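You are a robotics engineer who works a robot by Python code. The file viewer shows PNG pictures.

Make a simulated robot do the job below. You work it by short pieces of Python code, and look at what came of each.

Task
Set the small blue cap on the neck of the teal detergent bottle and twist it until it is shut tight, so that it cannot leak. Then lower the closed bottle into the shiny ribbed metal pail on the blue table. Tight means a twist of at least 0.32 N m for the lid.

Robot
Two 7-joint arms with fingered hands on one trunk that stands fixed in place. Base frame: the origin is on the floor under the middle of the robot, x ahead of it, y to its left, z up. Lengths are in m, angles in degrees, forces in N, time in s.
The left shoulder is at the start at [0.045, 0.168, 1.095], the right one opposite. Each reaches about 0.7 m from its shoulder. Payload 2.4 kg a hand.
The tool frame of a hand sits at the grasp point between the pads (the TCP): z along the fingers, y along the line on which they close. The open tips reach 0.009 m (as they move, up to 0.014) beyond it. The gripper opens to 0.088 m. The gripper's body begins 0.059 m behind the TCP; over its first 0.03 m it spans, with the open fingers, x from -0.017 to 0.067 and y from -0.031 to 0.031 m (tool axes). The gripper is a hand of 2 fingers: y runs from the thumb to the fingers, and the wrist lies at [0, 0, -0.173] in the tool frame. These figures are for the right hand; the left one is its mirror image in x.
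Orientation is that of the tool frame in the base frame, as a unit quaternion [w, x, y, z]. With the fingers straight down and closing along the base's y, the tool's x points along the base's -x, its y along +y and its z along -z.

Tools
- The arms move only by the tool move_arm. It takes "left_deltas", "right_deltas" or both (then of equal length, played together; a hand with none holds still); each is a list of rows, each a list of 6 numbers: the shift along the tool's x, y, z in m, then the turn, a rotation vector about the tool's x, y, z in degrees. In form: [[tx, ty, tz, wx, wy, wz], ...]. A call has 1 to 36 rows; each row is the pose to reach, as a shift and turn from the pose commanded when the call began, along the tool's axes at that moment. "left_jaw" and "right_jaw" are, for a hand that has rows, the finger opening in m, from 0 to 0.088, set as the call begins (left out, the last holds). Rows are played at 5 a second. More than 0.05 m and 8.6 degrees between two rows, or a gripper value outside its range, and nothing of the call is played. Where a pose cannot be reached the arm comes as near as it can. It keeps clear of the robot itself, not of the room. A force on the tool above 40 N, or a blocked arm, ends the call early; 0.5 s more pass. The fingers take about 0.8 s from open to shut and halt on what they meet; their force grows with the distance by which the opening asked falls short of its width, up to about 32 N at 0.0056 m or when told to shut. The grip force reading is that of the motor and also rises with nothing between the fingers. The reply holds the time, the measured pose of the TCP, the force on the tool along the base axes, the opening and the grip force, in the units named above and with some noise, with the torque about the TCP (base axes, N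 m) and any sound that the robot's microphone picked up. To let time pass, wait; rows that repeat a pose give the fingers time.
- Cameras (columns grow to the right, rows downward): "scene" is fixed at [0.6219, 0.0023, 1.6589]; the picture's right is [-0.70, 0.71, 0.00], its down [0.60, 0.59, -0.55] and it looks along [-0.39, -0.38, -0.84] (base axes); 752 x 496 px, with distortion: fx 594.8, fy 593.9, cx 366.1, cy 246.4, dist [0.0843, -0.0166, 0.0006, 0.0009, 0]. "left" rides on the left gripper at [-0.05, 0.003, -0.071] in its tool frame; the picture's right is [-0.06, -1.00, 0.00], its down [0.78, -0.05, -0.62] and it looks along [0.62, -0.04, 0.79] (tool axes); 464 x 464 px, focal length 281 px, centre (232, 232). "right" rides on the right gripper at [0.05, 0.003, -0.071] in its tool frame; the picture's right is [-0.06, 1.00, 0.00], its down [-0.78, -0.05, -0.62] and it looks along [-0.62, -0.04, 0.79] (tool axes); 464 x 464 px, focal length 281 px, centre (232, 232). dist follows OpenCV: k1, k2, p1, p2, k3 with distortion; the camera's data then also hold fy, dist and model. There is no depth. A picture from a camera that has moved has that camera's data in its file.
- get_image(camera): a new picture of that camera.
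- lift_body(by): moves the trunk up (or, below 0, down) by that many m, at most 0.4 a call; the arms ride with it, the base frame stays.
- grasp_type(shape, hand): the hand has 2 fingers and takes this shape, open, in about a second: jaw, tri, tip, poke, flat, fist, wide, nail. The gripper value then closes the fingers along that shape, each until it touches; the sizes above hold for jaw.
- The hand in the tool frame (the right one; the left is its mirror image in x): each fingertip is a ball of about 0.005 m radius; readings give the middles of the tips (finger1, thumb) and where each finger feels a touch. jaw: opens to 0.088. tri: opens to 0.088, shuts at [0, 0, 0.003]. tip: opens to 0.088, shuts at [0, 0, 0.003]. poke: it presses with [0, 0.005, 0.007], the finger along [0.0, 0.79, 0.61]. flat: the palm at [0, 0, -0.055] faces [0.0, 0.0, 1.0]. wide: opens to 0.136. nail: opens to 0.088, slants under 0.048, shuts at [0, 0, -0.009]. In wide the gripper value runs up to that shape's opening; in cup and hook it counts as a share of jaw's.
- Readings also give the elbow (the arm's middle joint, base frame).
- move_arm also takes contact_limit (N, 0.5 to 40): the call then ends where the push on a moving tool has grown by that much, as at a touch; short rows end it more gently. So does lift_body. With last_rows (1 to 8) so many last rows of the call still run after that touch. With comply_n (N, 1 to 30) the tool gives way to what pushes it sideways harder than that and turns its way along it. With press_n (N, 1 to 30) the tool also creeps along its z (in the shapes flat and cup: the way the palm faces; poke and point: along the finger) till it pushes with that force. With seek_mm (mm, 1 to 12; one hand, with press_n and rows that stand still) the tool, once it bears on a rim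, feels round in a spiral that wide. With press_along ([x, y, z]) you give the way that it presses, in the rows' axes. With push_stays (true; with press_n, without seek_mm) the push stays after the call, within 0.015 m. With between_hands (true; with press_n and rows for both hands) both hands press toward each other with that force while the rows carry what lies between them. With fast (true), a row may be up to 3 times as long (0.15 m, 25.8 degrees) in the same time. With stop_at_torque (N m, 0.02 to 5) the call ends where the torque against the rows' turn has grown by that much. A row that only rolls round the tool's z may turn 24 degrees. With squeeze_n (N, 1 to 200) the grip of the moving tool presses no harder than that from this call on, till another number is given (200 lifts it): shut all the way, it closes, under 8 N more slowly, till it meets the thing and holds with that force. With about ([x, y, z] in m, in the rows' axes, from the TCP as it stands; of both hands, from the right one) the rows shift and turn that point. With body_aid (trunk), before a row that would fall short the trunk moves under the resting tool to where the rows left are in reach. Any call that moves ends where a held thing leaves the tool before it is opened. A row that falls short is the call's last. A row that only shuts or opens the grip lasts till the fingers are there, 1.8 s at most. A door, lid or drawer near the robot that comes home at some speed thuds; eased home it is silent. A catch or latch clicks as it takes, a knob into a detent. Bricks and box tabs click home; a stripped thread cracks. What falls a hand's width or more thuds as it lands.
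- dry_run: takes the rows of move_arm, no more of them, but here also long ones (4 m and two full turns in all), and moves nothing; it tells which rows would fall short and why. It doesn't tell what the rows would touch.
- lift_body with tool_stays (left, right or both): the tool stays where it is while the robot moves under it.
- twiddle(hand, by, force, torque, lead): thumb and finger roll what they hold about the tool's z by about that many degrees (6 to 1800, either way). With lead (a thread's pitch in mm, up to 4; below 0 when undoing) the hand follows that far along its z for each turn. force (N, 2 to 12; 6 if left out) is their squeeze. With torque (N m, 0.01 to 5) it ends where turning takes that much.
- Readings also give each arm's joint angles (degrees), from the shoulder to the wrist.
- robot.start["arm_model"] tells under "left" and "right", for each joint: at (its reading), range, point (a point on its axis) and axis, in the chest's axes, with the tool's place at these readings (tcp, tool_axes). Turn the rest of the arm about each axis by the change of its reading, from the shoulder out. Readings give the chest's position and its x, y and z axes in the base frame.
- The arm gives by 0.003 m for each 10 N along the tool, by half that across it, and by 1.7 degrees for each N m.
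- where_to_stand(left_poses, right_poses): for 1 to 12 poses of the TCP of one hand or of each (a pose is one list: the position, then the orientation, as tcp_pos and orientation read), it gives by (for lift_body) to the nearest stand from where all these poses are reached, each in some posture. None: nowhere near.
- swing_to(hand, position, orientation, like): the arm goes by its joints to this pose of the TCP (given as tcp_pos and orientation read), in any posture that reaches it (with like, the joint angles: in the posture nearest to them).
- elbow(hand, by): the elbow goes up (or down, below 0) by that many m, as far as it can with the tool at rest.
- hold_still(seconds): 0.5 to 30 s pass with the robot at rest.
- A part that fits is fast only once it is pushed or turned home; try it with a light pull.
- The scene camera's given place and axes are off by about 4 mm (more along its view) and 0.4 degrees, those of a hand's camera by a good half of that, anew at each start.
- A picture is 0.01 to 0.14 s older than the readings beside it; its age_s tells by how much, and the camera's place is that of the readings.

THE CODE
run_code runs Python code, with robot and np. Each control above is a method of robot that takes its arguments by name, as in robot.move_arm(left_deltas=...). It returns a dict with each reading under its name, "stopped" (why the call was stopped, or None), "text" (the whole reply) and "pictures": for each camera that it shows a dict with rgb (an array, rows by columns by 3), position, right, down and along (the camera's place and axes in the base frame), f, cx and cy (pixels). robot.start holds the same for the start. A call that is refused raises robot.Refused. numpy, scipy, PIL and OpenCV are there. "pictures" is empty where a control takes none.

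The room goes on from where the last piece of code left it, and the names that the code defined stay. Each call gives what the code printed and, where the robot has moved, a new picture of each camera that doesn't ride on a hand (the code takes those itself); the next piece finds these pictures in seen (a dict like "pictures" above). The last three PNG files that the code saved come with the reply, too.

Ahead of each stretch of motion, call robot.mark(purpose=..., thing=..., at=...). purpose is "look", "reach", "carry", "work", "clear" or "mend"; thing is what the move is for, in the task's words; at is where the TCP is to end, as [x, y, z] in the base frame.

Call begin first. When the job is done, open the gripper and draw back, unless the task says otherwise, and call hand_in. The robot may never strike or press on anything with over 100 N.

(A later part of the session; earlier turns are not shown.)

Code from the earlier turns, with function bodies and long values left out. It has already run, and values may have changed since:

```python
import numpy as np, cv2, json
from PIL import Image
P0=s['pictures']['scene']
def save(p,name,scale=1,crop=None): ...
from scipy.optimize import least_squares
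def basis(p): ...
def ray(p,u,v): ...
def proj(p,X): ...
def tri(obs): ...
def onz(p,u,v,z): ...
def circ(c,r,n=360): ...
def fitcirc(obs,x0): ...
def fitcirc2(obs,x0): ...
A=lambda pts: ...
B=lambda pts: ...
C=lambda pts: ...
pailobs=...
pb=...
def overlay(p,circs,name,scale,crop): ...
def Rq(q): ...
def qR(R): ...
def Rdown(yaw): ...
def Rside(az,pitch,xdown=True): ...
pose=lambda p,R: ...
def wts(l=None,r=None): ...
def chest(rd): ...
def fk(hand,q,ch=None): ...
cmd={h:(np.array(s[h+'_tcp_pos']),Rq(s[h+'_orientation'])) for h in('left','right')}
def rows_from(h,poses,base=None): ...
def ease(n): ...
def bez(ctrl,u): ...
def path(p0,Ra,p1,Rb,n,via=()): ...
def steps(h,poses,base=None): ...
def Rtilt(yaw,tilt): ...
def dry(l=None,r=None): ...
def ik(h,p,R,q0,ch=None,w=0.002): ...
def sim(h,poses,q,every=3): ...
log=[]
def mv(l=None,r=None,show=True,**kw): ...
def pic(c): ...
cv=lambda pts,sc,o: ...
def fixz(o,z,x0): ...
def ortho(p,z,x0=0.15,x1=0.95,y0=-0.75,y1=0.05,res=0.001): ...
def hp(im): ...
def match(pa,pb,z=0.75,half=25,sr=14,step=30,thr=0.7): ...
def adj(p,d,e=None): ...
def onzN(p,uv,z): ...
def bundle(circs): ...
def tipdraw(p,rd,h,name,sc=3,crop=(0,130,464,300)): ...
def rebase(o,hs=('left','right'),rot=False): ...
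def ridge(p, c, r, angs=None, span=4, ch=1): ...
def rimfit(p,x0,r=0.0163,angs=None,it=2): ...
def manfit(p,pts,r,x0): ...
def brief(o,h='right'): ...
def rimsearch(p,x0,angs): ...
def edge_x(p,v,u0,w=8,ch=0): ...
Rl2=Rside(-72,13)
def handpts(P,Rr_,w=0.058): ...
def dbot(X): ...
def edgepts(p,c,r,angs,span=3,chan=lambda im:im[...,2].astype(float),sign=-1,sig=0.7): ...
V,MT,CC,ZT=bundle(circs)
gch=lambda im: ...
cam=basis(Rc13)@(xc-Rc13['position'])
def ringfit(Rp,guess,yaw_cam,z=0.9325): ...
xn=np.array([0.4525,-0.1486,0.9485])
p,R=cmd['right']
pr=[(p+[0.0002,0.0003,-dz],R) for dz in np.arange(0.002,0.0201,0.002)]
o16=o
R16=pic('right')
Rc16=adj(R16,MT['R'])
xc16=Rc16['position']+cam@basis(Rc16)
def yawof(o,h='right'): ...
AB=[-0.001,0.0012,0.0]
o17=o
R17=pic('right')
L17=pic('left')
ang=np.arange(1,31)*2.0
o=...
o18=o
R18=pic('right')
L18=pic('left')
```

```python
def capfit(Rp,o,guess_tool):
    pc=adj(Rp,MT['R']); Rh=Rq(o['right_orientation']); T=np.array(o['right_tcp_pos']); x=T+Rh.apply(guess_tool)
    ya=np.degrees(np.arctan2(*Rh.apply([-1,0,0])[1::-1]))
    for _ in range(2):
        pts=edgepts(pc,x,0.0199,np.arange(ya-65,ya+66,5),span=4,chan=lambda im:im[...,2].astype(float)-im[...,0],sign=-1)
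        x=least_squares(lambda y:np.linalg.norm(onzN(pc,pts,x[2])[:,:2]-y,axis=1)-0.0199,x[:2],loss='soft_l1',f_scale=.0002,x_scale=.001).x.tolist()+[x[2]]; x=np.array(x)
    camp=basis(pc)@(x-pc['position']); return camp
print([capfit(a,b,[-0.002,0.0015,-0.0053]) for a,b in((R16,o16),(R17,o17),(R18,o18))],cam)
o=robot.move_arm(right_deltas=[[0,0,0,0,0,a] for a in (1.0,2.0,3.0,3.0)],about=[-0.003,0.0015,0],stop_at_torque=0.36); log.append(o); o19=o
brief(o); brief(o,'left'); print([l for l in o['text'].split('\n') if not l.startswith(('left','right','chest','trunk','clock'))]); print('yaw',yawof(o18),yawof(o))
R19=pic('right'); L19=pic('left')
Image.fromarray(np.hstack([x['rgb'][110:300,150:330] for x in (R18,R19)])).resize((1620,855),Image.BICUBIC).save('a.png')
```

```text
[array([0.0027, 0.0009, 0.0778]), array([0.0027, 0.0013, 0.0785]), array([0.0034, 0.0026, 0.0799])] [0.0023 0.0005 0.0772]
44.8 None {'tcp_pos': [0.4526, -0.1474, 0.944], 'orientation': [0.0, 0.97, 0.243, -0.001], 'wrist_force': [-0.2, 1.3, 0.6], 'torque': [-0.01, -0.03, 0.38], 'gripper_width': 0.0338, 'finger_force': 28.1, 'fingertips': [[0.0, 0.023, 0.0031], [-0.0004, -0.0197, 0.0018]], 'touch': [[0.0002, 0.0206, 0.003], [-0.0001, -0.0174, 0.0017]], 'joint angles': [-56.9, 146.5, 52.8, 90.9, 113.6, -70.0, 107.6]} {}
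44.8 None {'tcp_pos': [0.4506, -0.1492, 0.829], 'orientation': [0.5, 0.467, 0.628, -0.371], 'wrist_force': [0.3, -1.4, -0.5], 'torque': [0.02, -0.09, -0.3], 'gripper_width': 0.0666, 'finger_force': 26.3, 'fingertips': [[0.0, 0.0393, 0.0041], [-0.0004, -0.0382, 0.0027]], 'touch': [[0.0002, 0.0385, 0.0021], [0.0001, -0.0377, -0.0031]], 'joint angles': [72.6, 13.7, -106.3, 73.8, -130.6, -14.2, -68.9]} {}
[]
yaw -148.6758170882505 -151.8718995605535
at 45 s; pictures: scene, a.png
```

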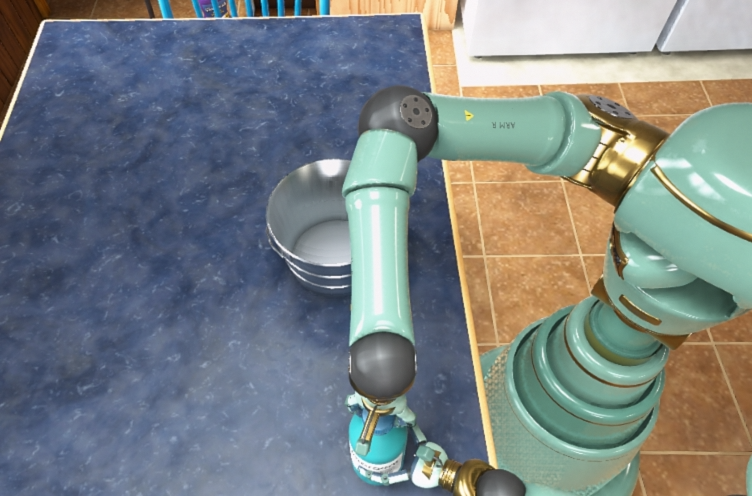

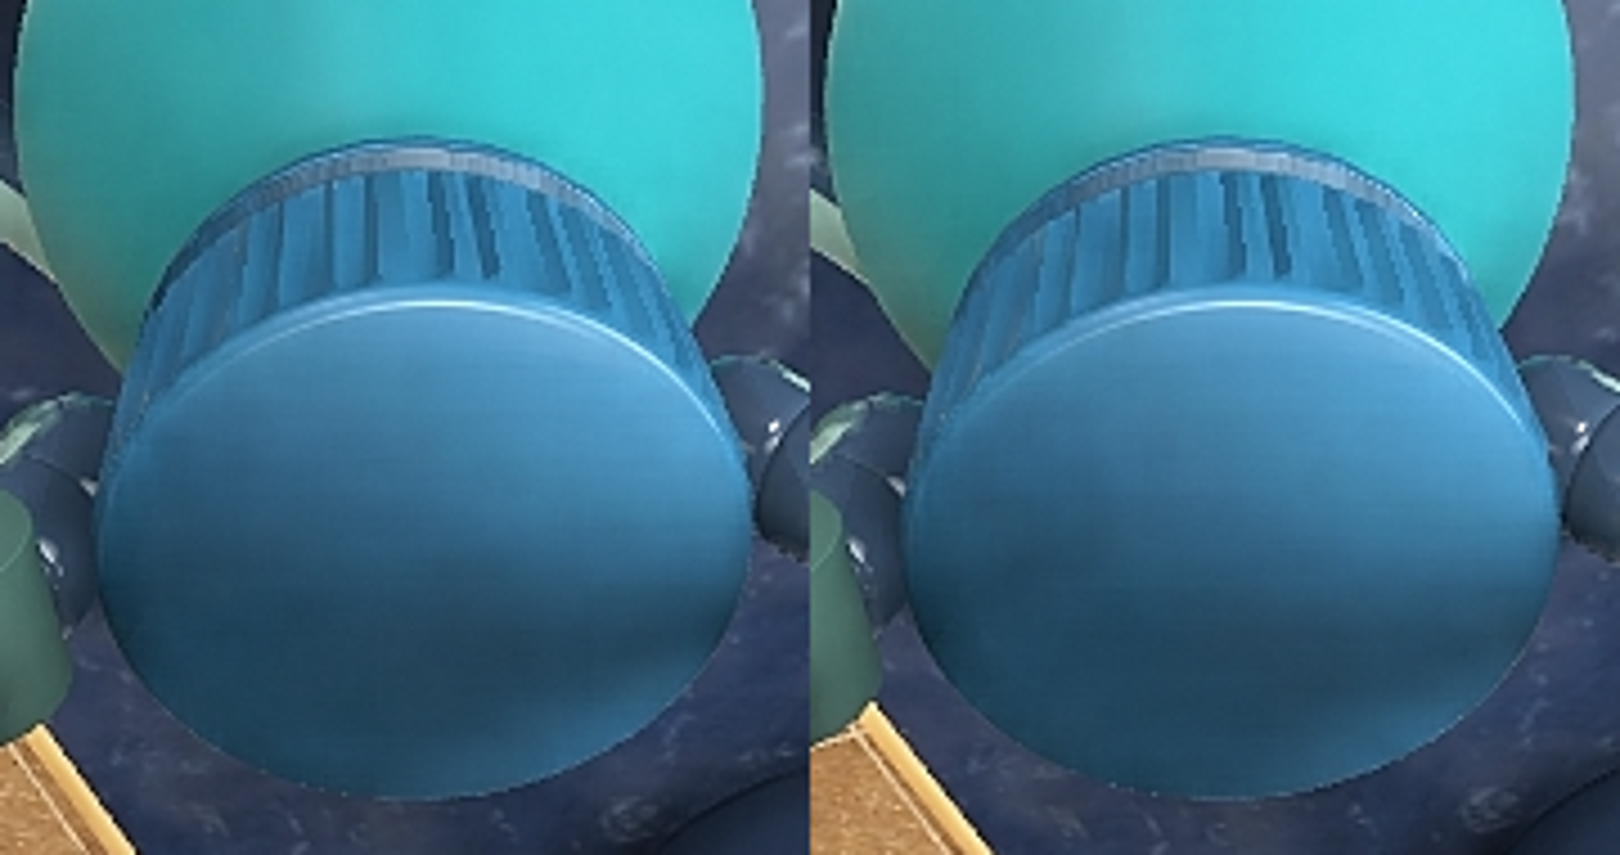

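```python
Sc=adj(P0,MT['S']); R0c=V['R0']; L0c=V['L0']
pS=cv([(70,430),(120,255),(250,140),(470,84),(680,125),(810,240),(870,400),(815,560),(660,680),(470,722),(280,690),(130,585)],6,(255,145))
xp,e=fitcirc2([(Sc,pS),(R0c,pailobs[1][1]),(L0c,pailobs[2][1])],[0.25,-0.44,0.89,0.107]); print('rim',xp,e)
print('bottom',fixz((R0c,pb[1][1]),0.753,[0.25,-0.44,0.08]),fixz((Sc,cv([(235,625),(300,520),(400,463),(500,450),(610,470),(700,530),(750,600)],6,(255,145))),0.753,[0.25,-0.44,0.08]))
Rc19=adj(R19,MT['R']); Rh=Rq(o19['right_orientation']); T=np.array(o19['right_tcp_pos'])
pts=cv([(905-810,545),(1240-810,285),(1560-810,530),(1220-810,800),(1000-810,730),(1470-810,715),(1030-810,360),(1450-810,365)],4.5,(150,110))
x=manfit(R19,pts,0.0199,T); camp=basis(Rc19)@(x-Rc19['position']); print('cap in camera',camp,'was',cam,'shift in tool',Rh.inv().apply((camp-cam)@basis(Rc19)))
# commanded pose of the right hand now
cmd['right']=(T.copy(),Rdown(yawof(o19)))
p,R=cmd['right']; PL=xp[:2]
top=np.r_[PL,1.115]
pr=[(bez([p+[0,0,0.012],p+[0,0,0.17],np.r_[p[:2]*0.75+PL*0.25,1.135],np.r_[p[:2]*0.3+PL*0.7,1.125],top],t),R) for t in ease(20)]
for P,_ in pr: print(P,'gap to rim: horiz %.3f vert %.3f'%(np.linalg.norm(P[:2]-PL)-xp[3]-0.0375,P[2]-0.194-xp[2]))
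print(dry(r=pr+[(np.r_[PL,0.945],R)])['text'])
```

```text
rim [ 0.2492 -0.4415  0.8928  0.1071] 0.001136126068318602
bottom (array([ 0.2502, -0.4412,  0.0823]), 0.00096) (array([ 0.2492, -0.4409,  0.0805]), 0.0006)
cap in camera [0.0032 0.0024 0.0784] was [0.0023 0.0005 0.0772] shift in tool [-0.0022  0.0008 -0.0002]
[ 0.4525 -0.1476  0.9679] gap to rim: horiz 0.213 vert -0.119
[ 0.4519 -0.1484  0.984 ] gap to rim: horiz 0.212 vert -0.103
[ 0.4505 -0.1504  1.0031] gap to rim: horiz 0.209 vert -0.084
[ 0.4478 -0.1544  1.0238] gap to rim: horiz 0.205 vert -0.063
[ 0.4433 -0.1609  1.0446] gap to rim: horiz 0.197 vert -0.042
[ 0.4366 -0.1706  1.0642] gap to rim: horiz 0.185 vert -0.023
[ 0.4274 -0.1839  1.0815] gap to rim: horiz 0.169 vert -0.005
[ 0.4156 -0.2009  1.0959] gap to rim: horiz 0.148 vert 0.009
[ 0.4014 -0.2214  1.107 ] gap to rim: horiz 0.123 vert 0.020
[ 0.3852 -0.2448  1.1148] gap to rim: horiz 0.095 vert 0.028
[ 0.3675 -0.2704  1.1198] gap to rim: horiz 0.063 vert 0.033
[ 0.349  -0.2972  1.1223] gap to rim: horiz 0.031 vert 0.035
[ 0.3306 -0.3238  1.123 ] gap to rim: horiz -0.001 vert 0.036
[ 0.3129 -0.3494  1.1226] gap to rim: horiz -0.032 vert 0.036
[ 0.2968 -0.3728  1.1213] gap to rim: horiz -0.061 vert 0.035
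[ 0.2825 -0.3933  1.1198] gap to rim: horiz -0.086 vert 0.033
[ 0.2706 -0.4106  1.1183] gap to rim: horiz -0.107 vert 0.031
[ 0.2611 -0.4244  1.1169] gap to rim: horiz -0.124 vert 0.030
[ 0.254  -0.4346  1.1158] gap to rim: horiz -0.136 vert 0.029
[ 0.2492 -0.4415  1.115 ] gap to rim: horiz -0.145 vert 0.028
every row is in reach
right fingertips at the last pose, as now bent (base frame): [[0.259, -0.46, 0.942], [0.239, -0.422, 0.943]]
at 45 s; pictures: scene
```

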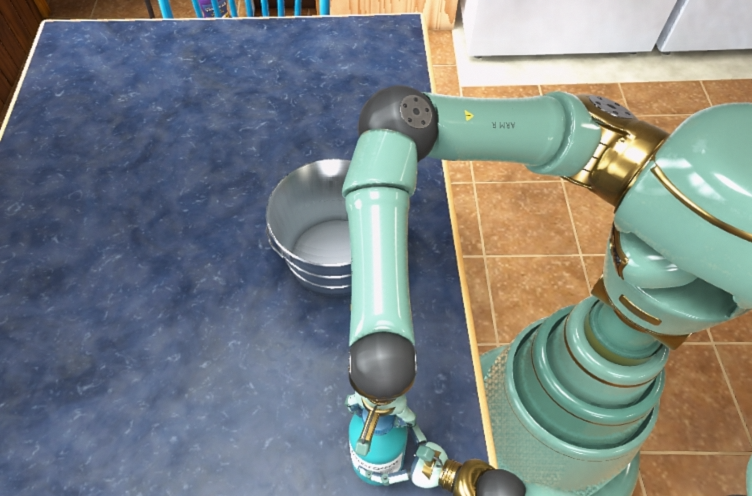

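```python
pL,RL_=cmd['left']; backL=pL-0.09*Rl2.apply([0,0,1])
robot.mark(purpose='clear',thing='teal detergent bottle',at=[float(v) for v in backL])
o=mv(l=[(pL,RL_)]*3+path(pL,RL_,backL,RL_,6),left_jaw=0.088,squeeze_n=200,show=False); brief(o,'left'); brief(o); o20=o
R20=pic('right')
if not o['stopped'] and o['right_finger_force']>22:
    p,R=cmd['right']; pcap=p.copy()
    robot.mark(purpose='carry',thing='closed teal detergent bottle',at=[0.249,-0.441,0.946])
    o=mv(r=[(p+[0,0,dz],R) for dz in (0.002,0.006,0.010,0.012)],show=False); brief(o); o21=o
    R21=pic('right'); L21=pic('left')
    Image.fromarray(np.hstack([x['rgb'][10:300,140:340] for x in (R19,R20,R21)])).resize((1800,870),Image.BICUBIC).save('a.png'); save(L21,'l21.png',2)
```

```text
47.9 None {'tcp_pos': [0.4241, -0.0651, 0.8493], 'orientation': [0.501, 0.463, 0.631, -0.369], 'wrist_force': [0.0, -0.5, 0.5], 'torque': [0.01, -0.01, 0.0], 'gripper_width': 0.0877, 'finger_force': 0.0, 'fingertips': [[-0.0002, 0.0496, 0.0032], [0.0006, -0.0501, 0.0027]], 'joint angles': [73.9, 33.3, -105.4, 94.4, -131.1, -12.5, -72.4]} {}
47.9 None {'tcp_pos': [0.4525, -0.1472, 0.944], 'orientation': [0.0, 0.971, 0.238, 0.0], 'wrist_force': [-0.3, -1.5, 0.3], 'torque': [-0.01, -0.02, -0.04], 'gripper_width': 0.0335, 'finger_force': 24.9, 'fingertips': [[0.0, 0.023, 0.0031], [0.0001, -0.0199, 0.0036]], 'touch': [[-0.0002, 0.021, 0.0036], [-0.0002, -0.0178, 0.0029]], 'joint angles': [-56.9, 146.5, 52.7, 90.8, 113.7, -70.0, 108.1]} {}
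49.2 None {'tcp_pos': [0.4523, -0.1457, 0.9558], 'orientation': [0.0, 0.97, 0.242, -0.001], 'wrist_force': [0.2, 0.3, -5.3], 'torque': [0.0, 0.01, 0.0], 'gripper_width': 0.0335, 'finger_force': 27.8, 'fingertips': [[0.0, 0.023, 0.0031], [0.0, -0.0202, 0.0023]], 'touch': [[-0.0001, 0.0213, 0.0021], [0.0003, -0.0173, 0.0028]], 'joint angles': [-55.7, 146.5, 53.2, 90.7, 114.7, -71.4, 107.3]} {}
at 49 s; pictures: scene, a.png, l21.png
```

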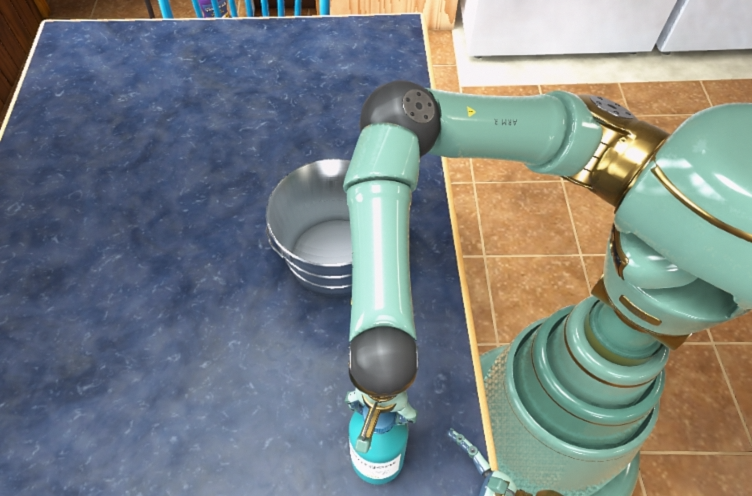

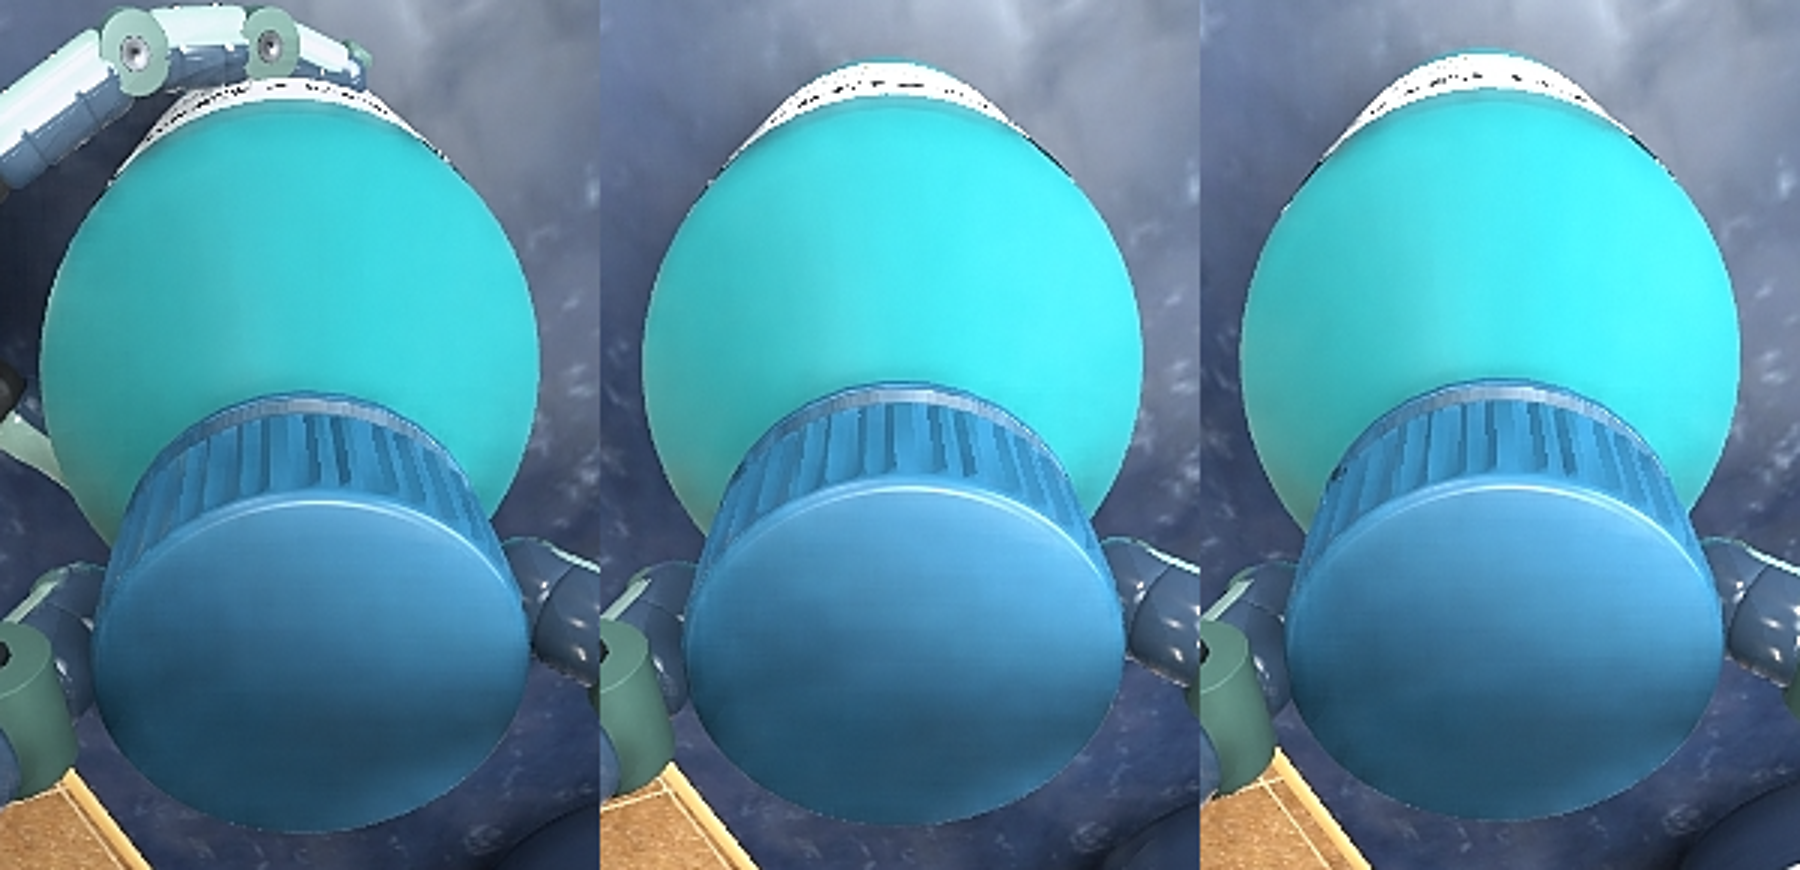

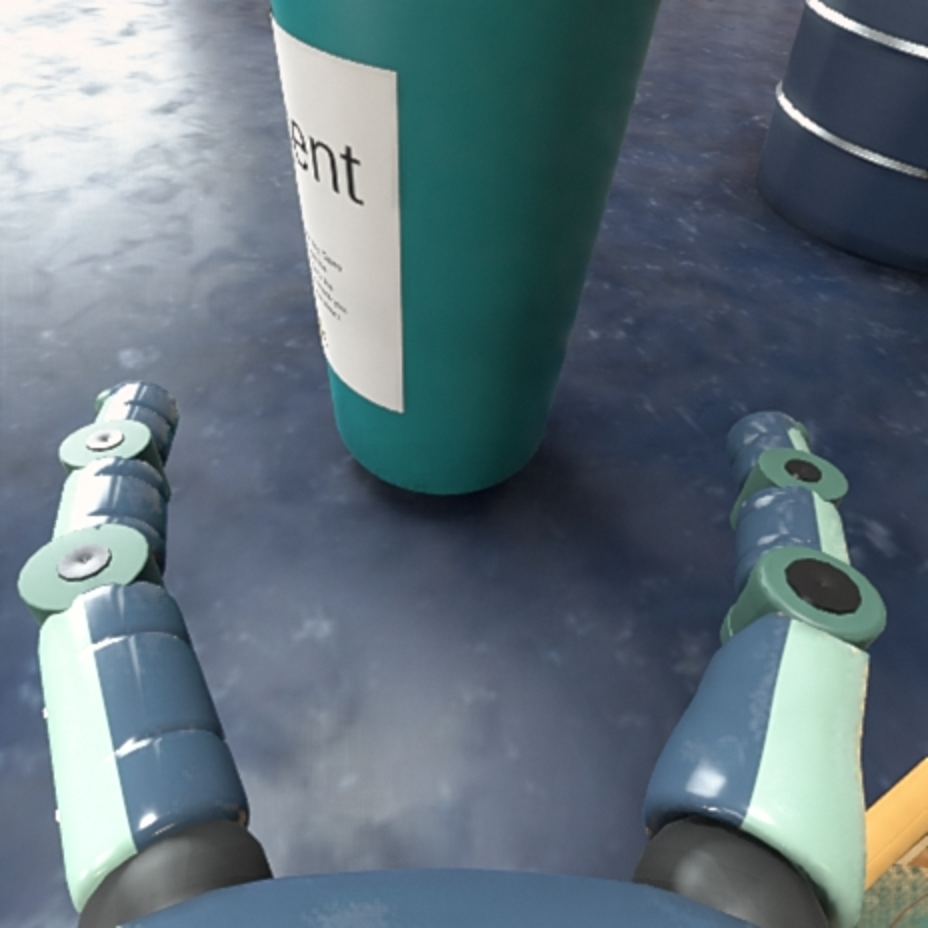

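```python
p,R=cmd['right']
PL=np.array([0.2495,-0.4413]); top=np.r_[PL-R.apply([-0.001,0.0015,0])[:2],1.105]
def smooth(n):
    t=np.arange(1,n+1)/n; return 0.5*(1-np.cos(np.pi*t))*0.9+0.1*t
pr=[(bez([p,p+[0,0,0.16],np.r_[p[:2]*0.75+PL*0.25,1.14],np.r_[p[:2]*0.15+PL*0.85,1.135],top],t),R) for t in smooth(25)]
print(steps('right',pr),min(max(abs(np.linalg.norm(P[:2]-PL)-0.107)-0.0375,P[2]-0.194-0.893) for P,_ in pr))
d=dry(r=pr); print(d['text'])
if 'every row is in reach' in d['text']:
    o=mv(r=pr); o22=o
    R22=pic('right'); save(R22,'r22.png',2)
```

```text
(np.float64(0.0307), np.float64(0.0)) 0.03222335379143848
every row is in reach
right fingertips at the last pose, as now bent (base frame): [[0.259, -0.458, 1.102], [0.239, -0.42, 1.103]]
clock: 54.9
left_tcp_pos: [0.4233, -0.0654, 0.8493]
left_orientation: [0.5, 0.463, 0.631, -0.37]
left_wrist_force: [0.1, -0.9, 0.6]
left_torque: [0.01, 0.0, 0.01]
left_gripper_width: 0.0877
left_finger_force: 0.1
left_shape: jaw
left_fingertips: [[-0.0002, 0.0496, 0.0032], [0.0006, -0.0501, 0.0027]]
left_joint angles: [73.8, 33.0, -105.9, 93.6, -131.2, -13.1, -72.2]
left_elbow: [0.2648, 0.2934, 1.0068]
right_tcp_pos: [0.2483, -0.4374, 1.1046]
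right_orientation: [0.0, 0.97, 0.242, -0.001]
right_wrist_force: [0.7, 0.1, -3.8]
right_torque: [0.01, -0.01, -0.02]
right_gripper_width: 0.0336
right_finger_force: 28.4
right_shape: jaw
right_fingertips: [[0.0, 0.023, 0.0031], [0.0, -0.0202, 0.0023]]
right_touch: [[-0.0001, 0.0203, 0.0036], [-0.0001, -0.0177, 0.0019]]
right_joint angles: [43.5, 109.6, -15.5, 99.0, 110.2, -110.4, 65.6]
right_elbow: [0.01, -0.4251, 1.1845]
right joints allow a turn about the tool's z of: [130.0, -240.0]
trunk travel left (down, up): [-0.33, 0.52]
chest position: [0.028, -0.0021, 1.103]
chest axes: [[0.9951, 0.0001, -0.0991], [0.0, 1.0, 0.0016], [0.0991, -0.0016, 0.9951]]
at 55 s; pictures: scene, r22.png
```

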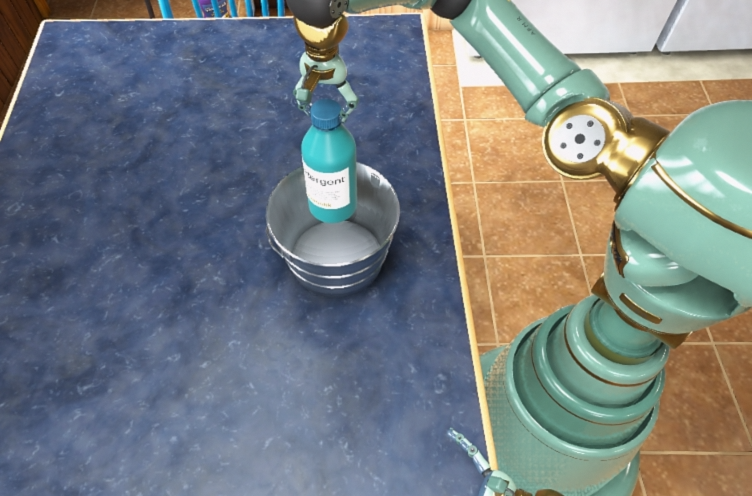

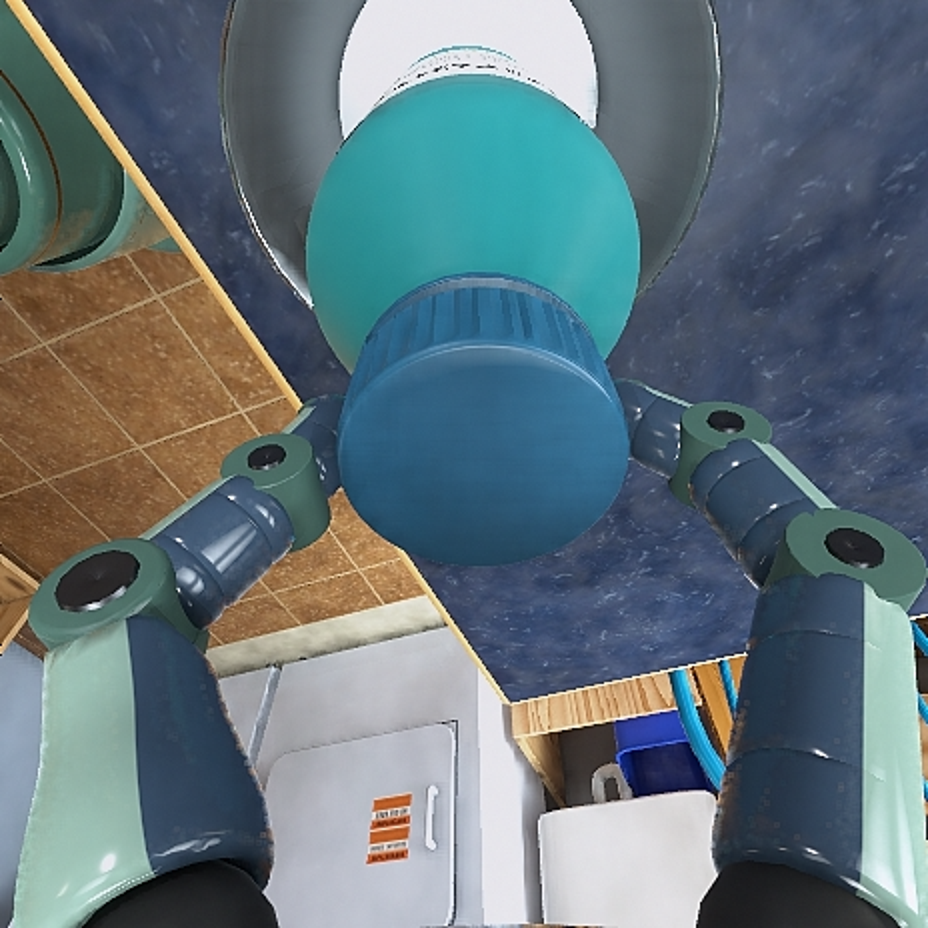

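```python
p,R=cmd['right']
pr=[(p+(np.r_[p[:2],0.965]-p)*t,R) for t in ease(10)]
o=mv(r=pr,show=False); brief(o)
if not o['stopped'] and o['right_wrist_force'][2]<-2:
    p,R=cmd['right']
    o=mv(r=[(p-[0,0,dz],R) for dz in (0.004,0.008,0.011,0.014,0.016,0.018,0.020,0.022,0.024,0.026)],contact_limit=4.5,show=False); brief(o)
o23=o
R23=pic('right'); save(R23,'r23.png',2)
```

```text
57.4 None {'tcp_pos': [0.2479, -0.4391, 0.9653], 'orientation': [0.002, 0.97, 0.242, 0.0], 'wrist_force': [-0.8, -0.4, -4.4], 'torque': [0.0, -0.03, -0.03], 'gripper_width': 0.0336, 'finger_force': 28.1, 'fingertips': [[-0.0002, 0.0223, 0.0028], [0.0, -0.0202, 0.0023]], 'touch': [[-0.0003, 0.0204, 0.0029], [-0.0007, -0.0183, 0.0018]], 'joint angles': [45.4, 114.9, -48.5, 112.1, 105.3, -77.5, 65.0]} {}
59.4 stopped in row 7 (right hand): the force on the tool changed by as much as was asked; the commanded pose now lies on the row's line, as far along as the tool got {'tcp_pos': [0.2501, -0.4374, 0.9498], 'orientation': [0.002, 0.97, 0.242, 0.001], 'wrist_force': [-0.2, -0.2, -1.2], 'torque': [-0.01, 0.0, 0.01], 'gripper_width': 0.0336, 'finger_force': 28.0, 'fingertips': [[-0.0002, 0.0223, 0.0028], [0.0, -0.0202, 0.0023]], 'touch': [[0.0013, 0.0209, 0.0031], [0.0003, -0.0184, 0.0017]], 'joint angles': [44.6, 113.8, -50.5, 112.3, 103.8, -74.9, 65.6]} {}
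at 59 s; pictures: scene, r23.png
```

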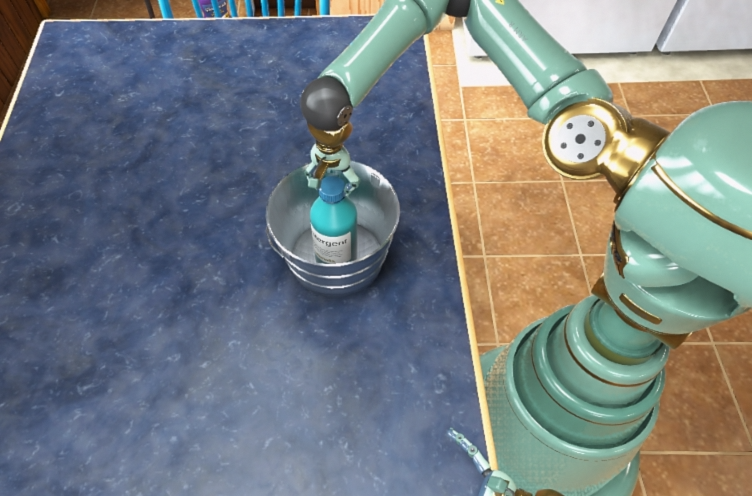

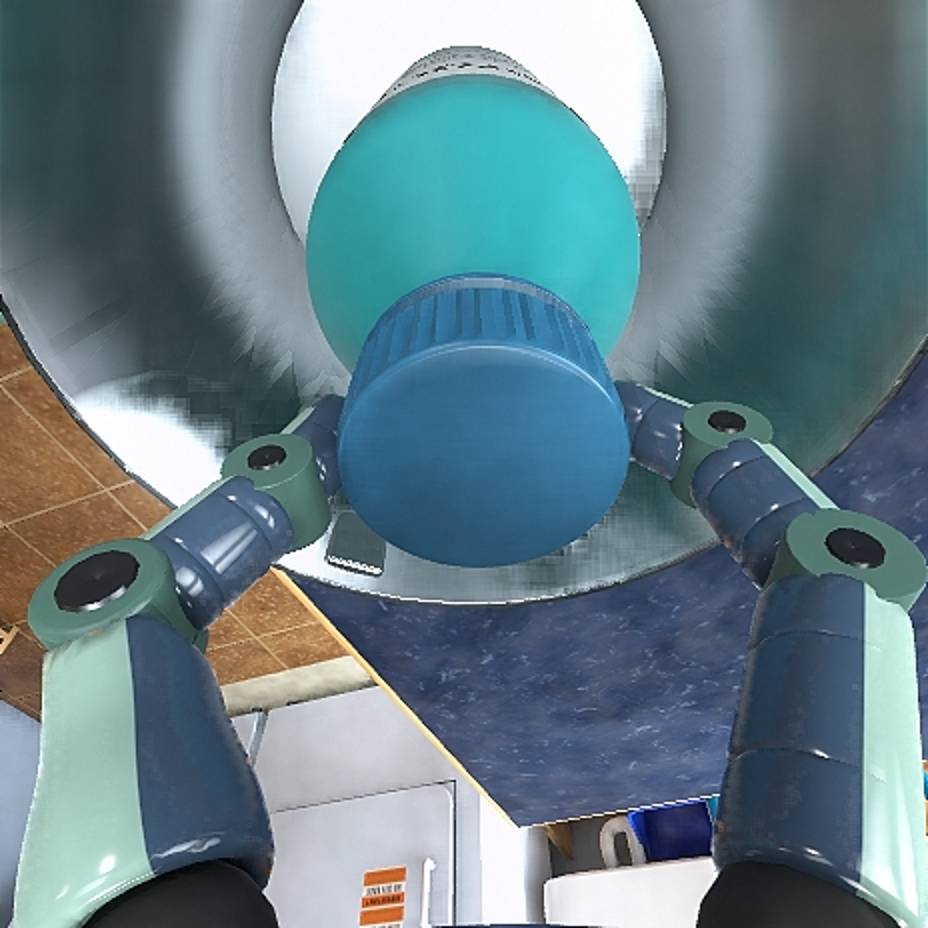

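```python
p,R=cmd['right']
robot.mark(purpose='clear',thing='closed teal detergent bottle',at=[0.25,-0.438,1.07])
o=mv(r=[(p,R)]*4+path(p,R,p+[0,0,0.12],R,8),right_jaw=0.08,squeeze_n=200); o24=o
R24=pic('right'); S24=pic('scene'); save(R24,'r24.png',2); save(S24,'s24.png',6,(255,145,415,305))
Image.fromarray(np.hstack([P0['rgb'][145:305,255:415],S24['rgb'][145:305,255:415]])).resize((1280,640),Image.BICUBIC).save('cmp.png')
```

```text
clock: 63.2
left_tcp_pos: [0.4233, -0.0652, 0.8495]
left_orientation: [0.5, 0.463, 0.631, -0.37]
left_wrist_force: [-0.1, 0.0, -0.5]
left_torque: [0.01, -0.02, 0.04]
left_gripper_width: 0.0877
left_finger_force: 0.0
left_shape: jaw
left_fingertips: [[-0.0002, 0.0496, 0.0032], [0.0006, -0.0501, 0.0027]]
left_joint angles: [74.0, 33.0, -105.8, 93.8, -131.2, -12.9, -72.1]
left_elbow: [0.2659, 0.2918, 1.0053]
right_tcp_pos: [0.2477, -0.4371, 1.0691]
right_orientation: [0.002, 0.97, 0.242, 0.001]
right_wrist_force: [-0.7, 0.0, 0.0]
right_torque: [0.05, 0.0, -0.02]
right_gripper_width: 0.0802
right_finger_force: 0.0
right_shape: jaw
right_fingertips: [[0.0005, 0.0445, 0.0037], [-0.0005, -0.046, 0.0033]]
right_joint angles: [43.2, 116.2, -27.0, 104.1, 113.1, -97.1, 63.4]
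right_elbow: [-0.0011, -0.4165, 1.2019]
right joints allow a turn about the tool's z of: [130.0, -240.0]
trunk travel left (down, up): [-0.33, 0.519]
chest position: [0.027, -0.0022, 1.1016]
chest axes: [[0.995, 0.0001, -0.0995], [0.0, 1.0, 0.0012], [0.0995, -0.0011, 0.995]]
at 63 s; pictures: scene, r24.png, s24.png, cmp.png
```

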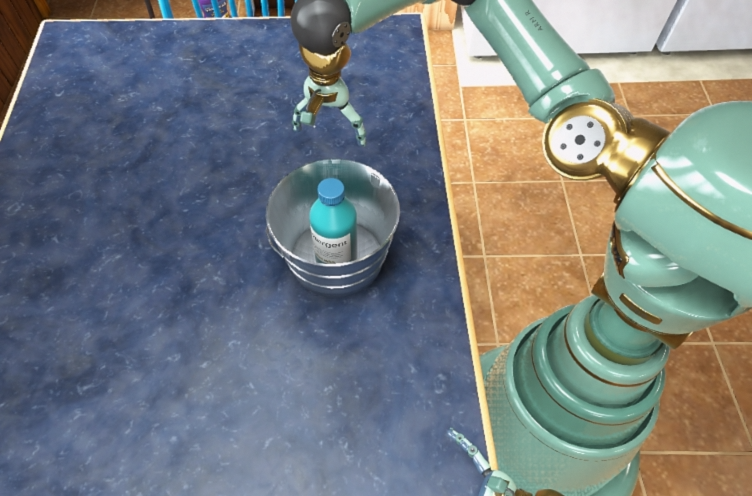

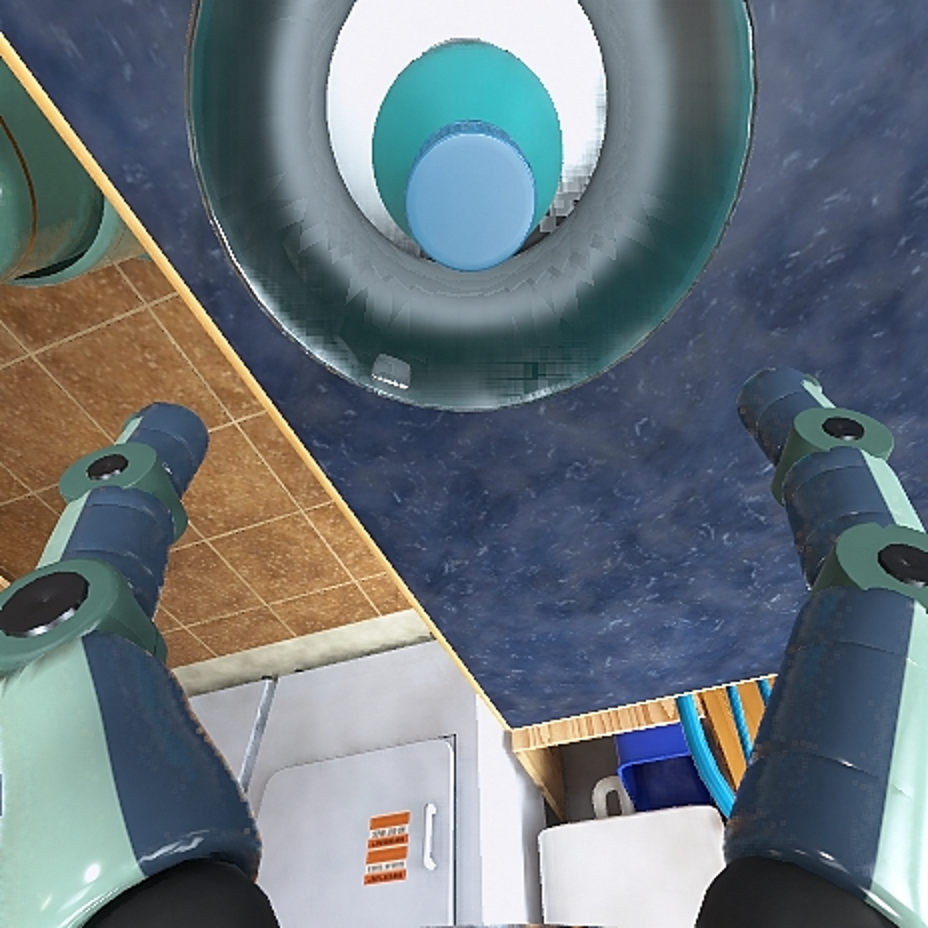

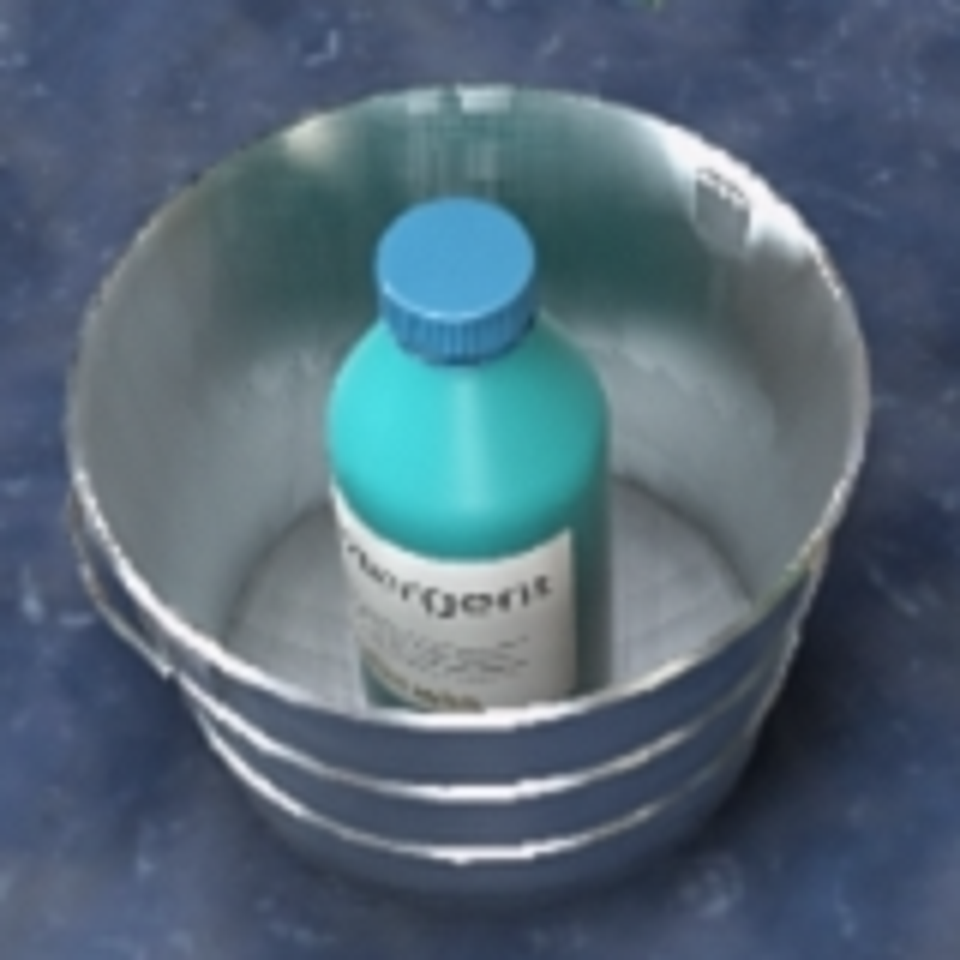

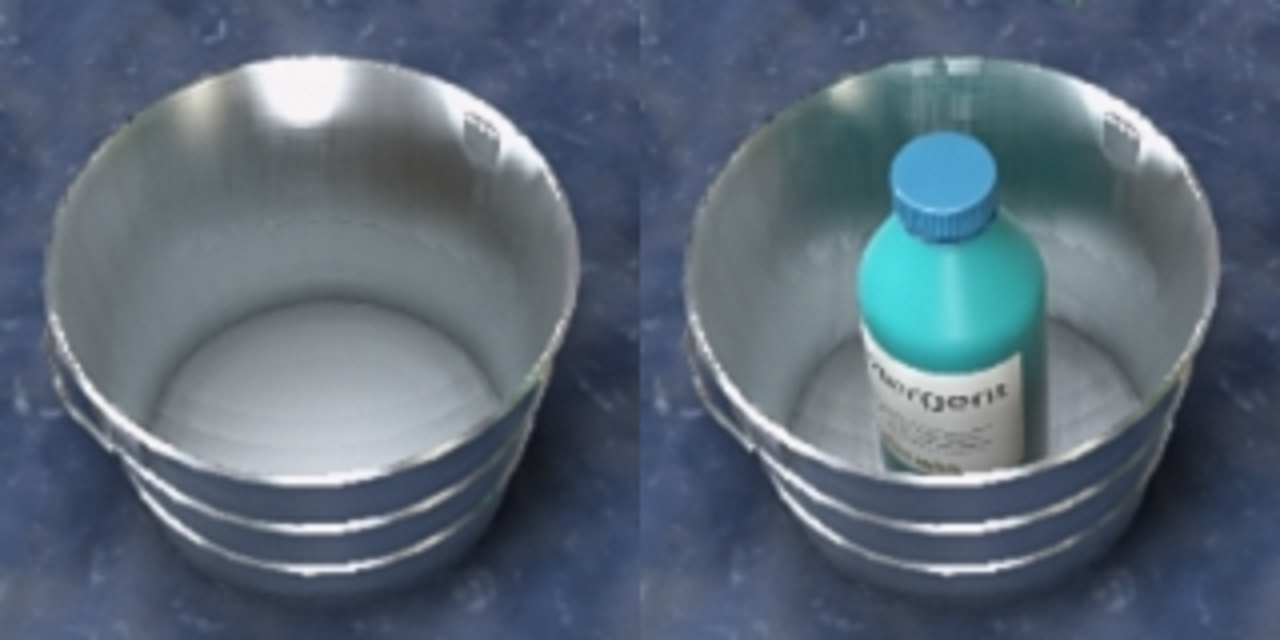

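Request:
hand_in()

```text
Handed in.
```

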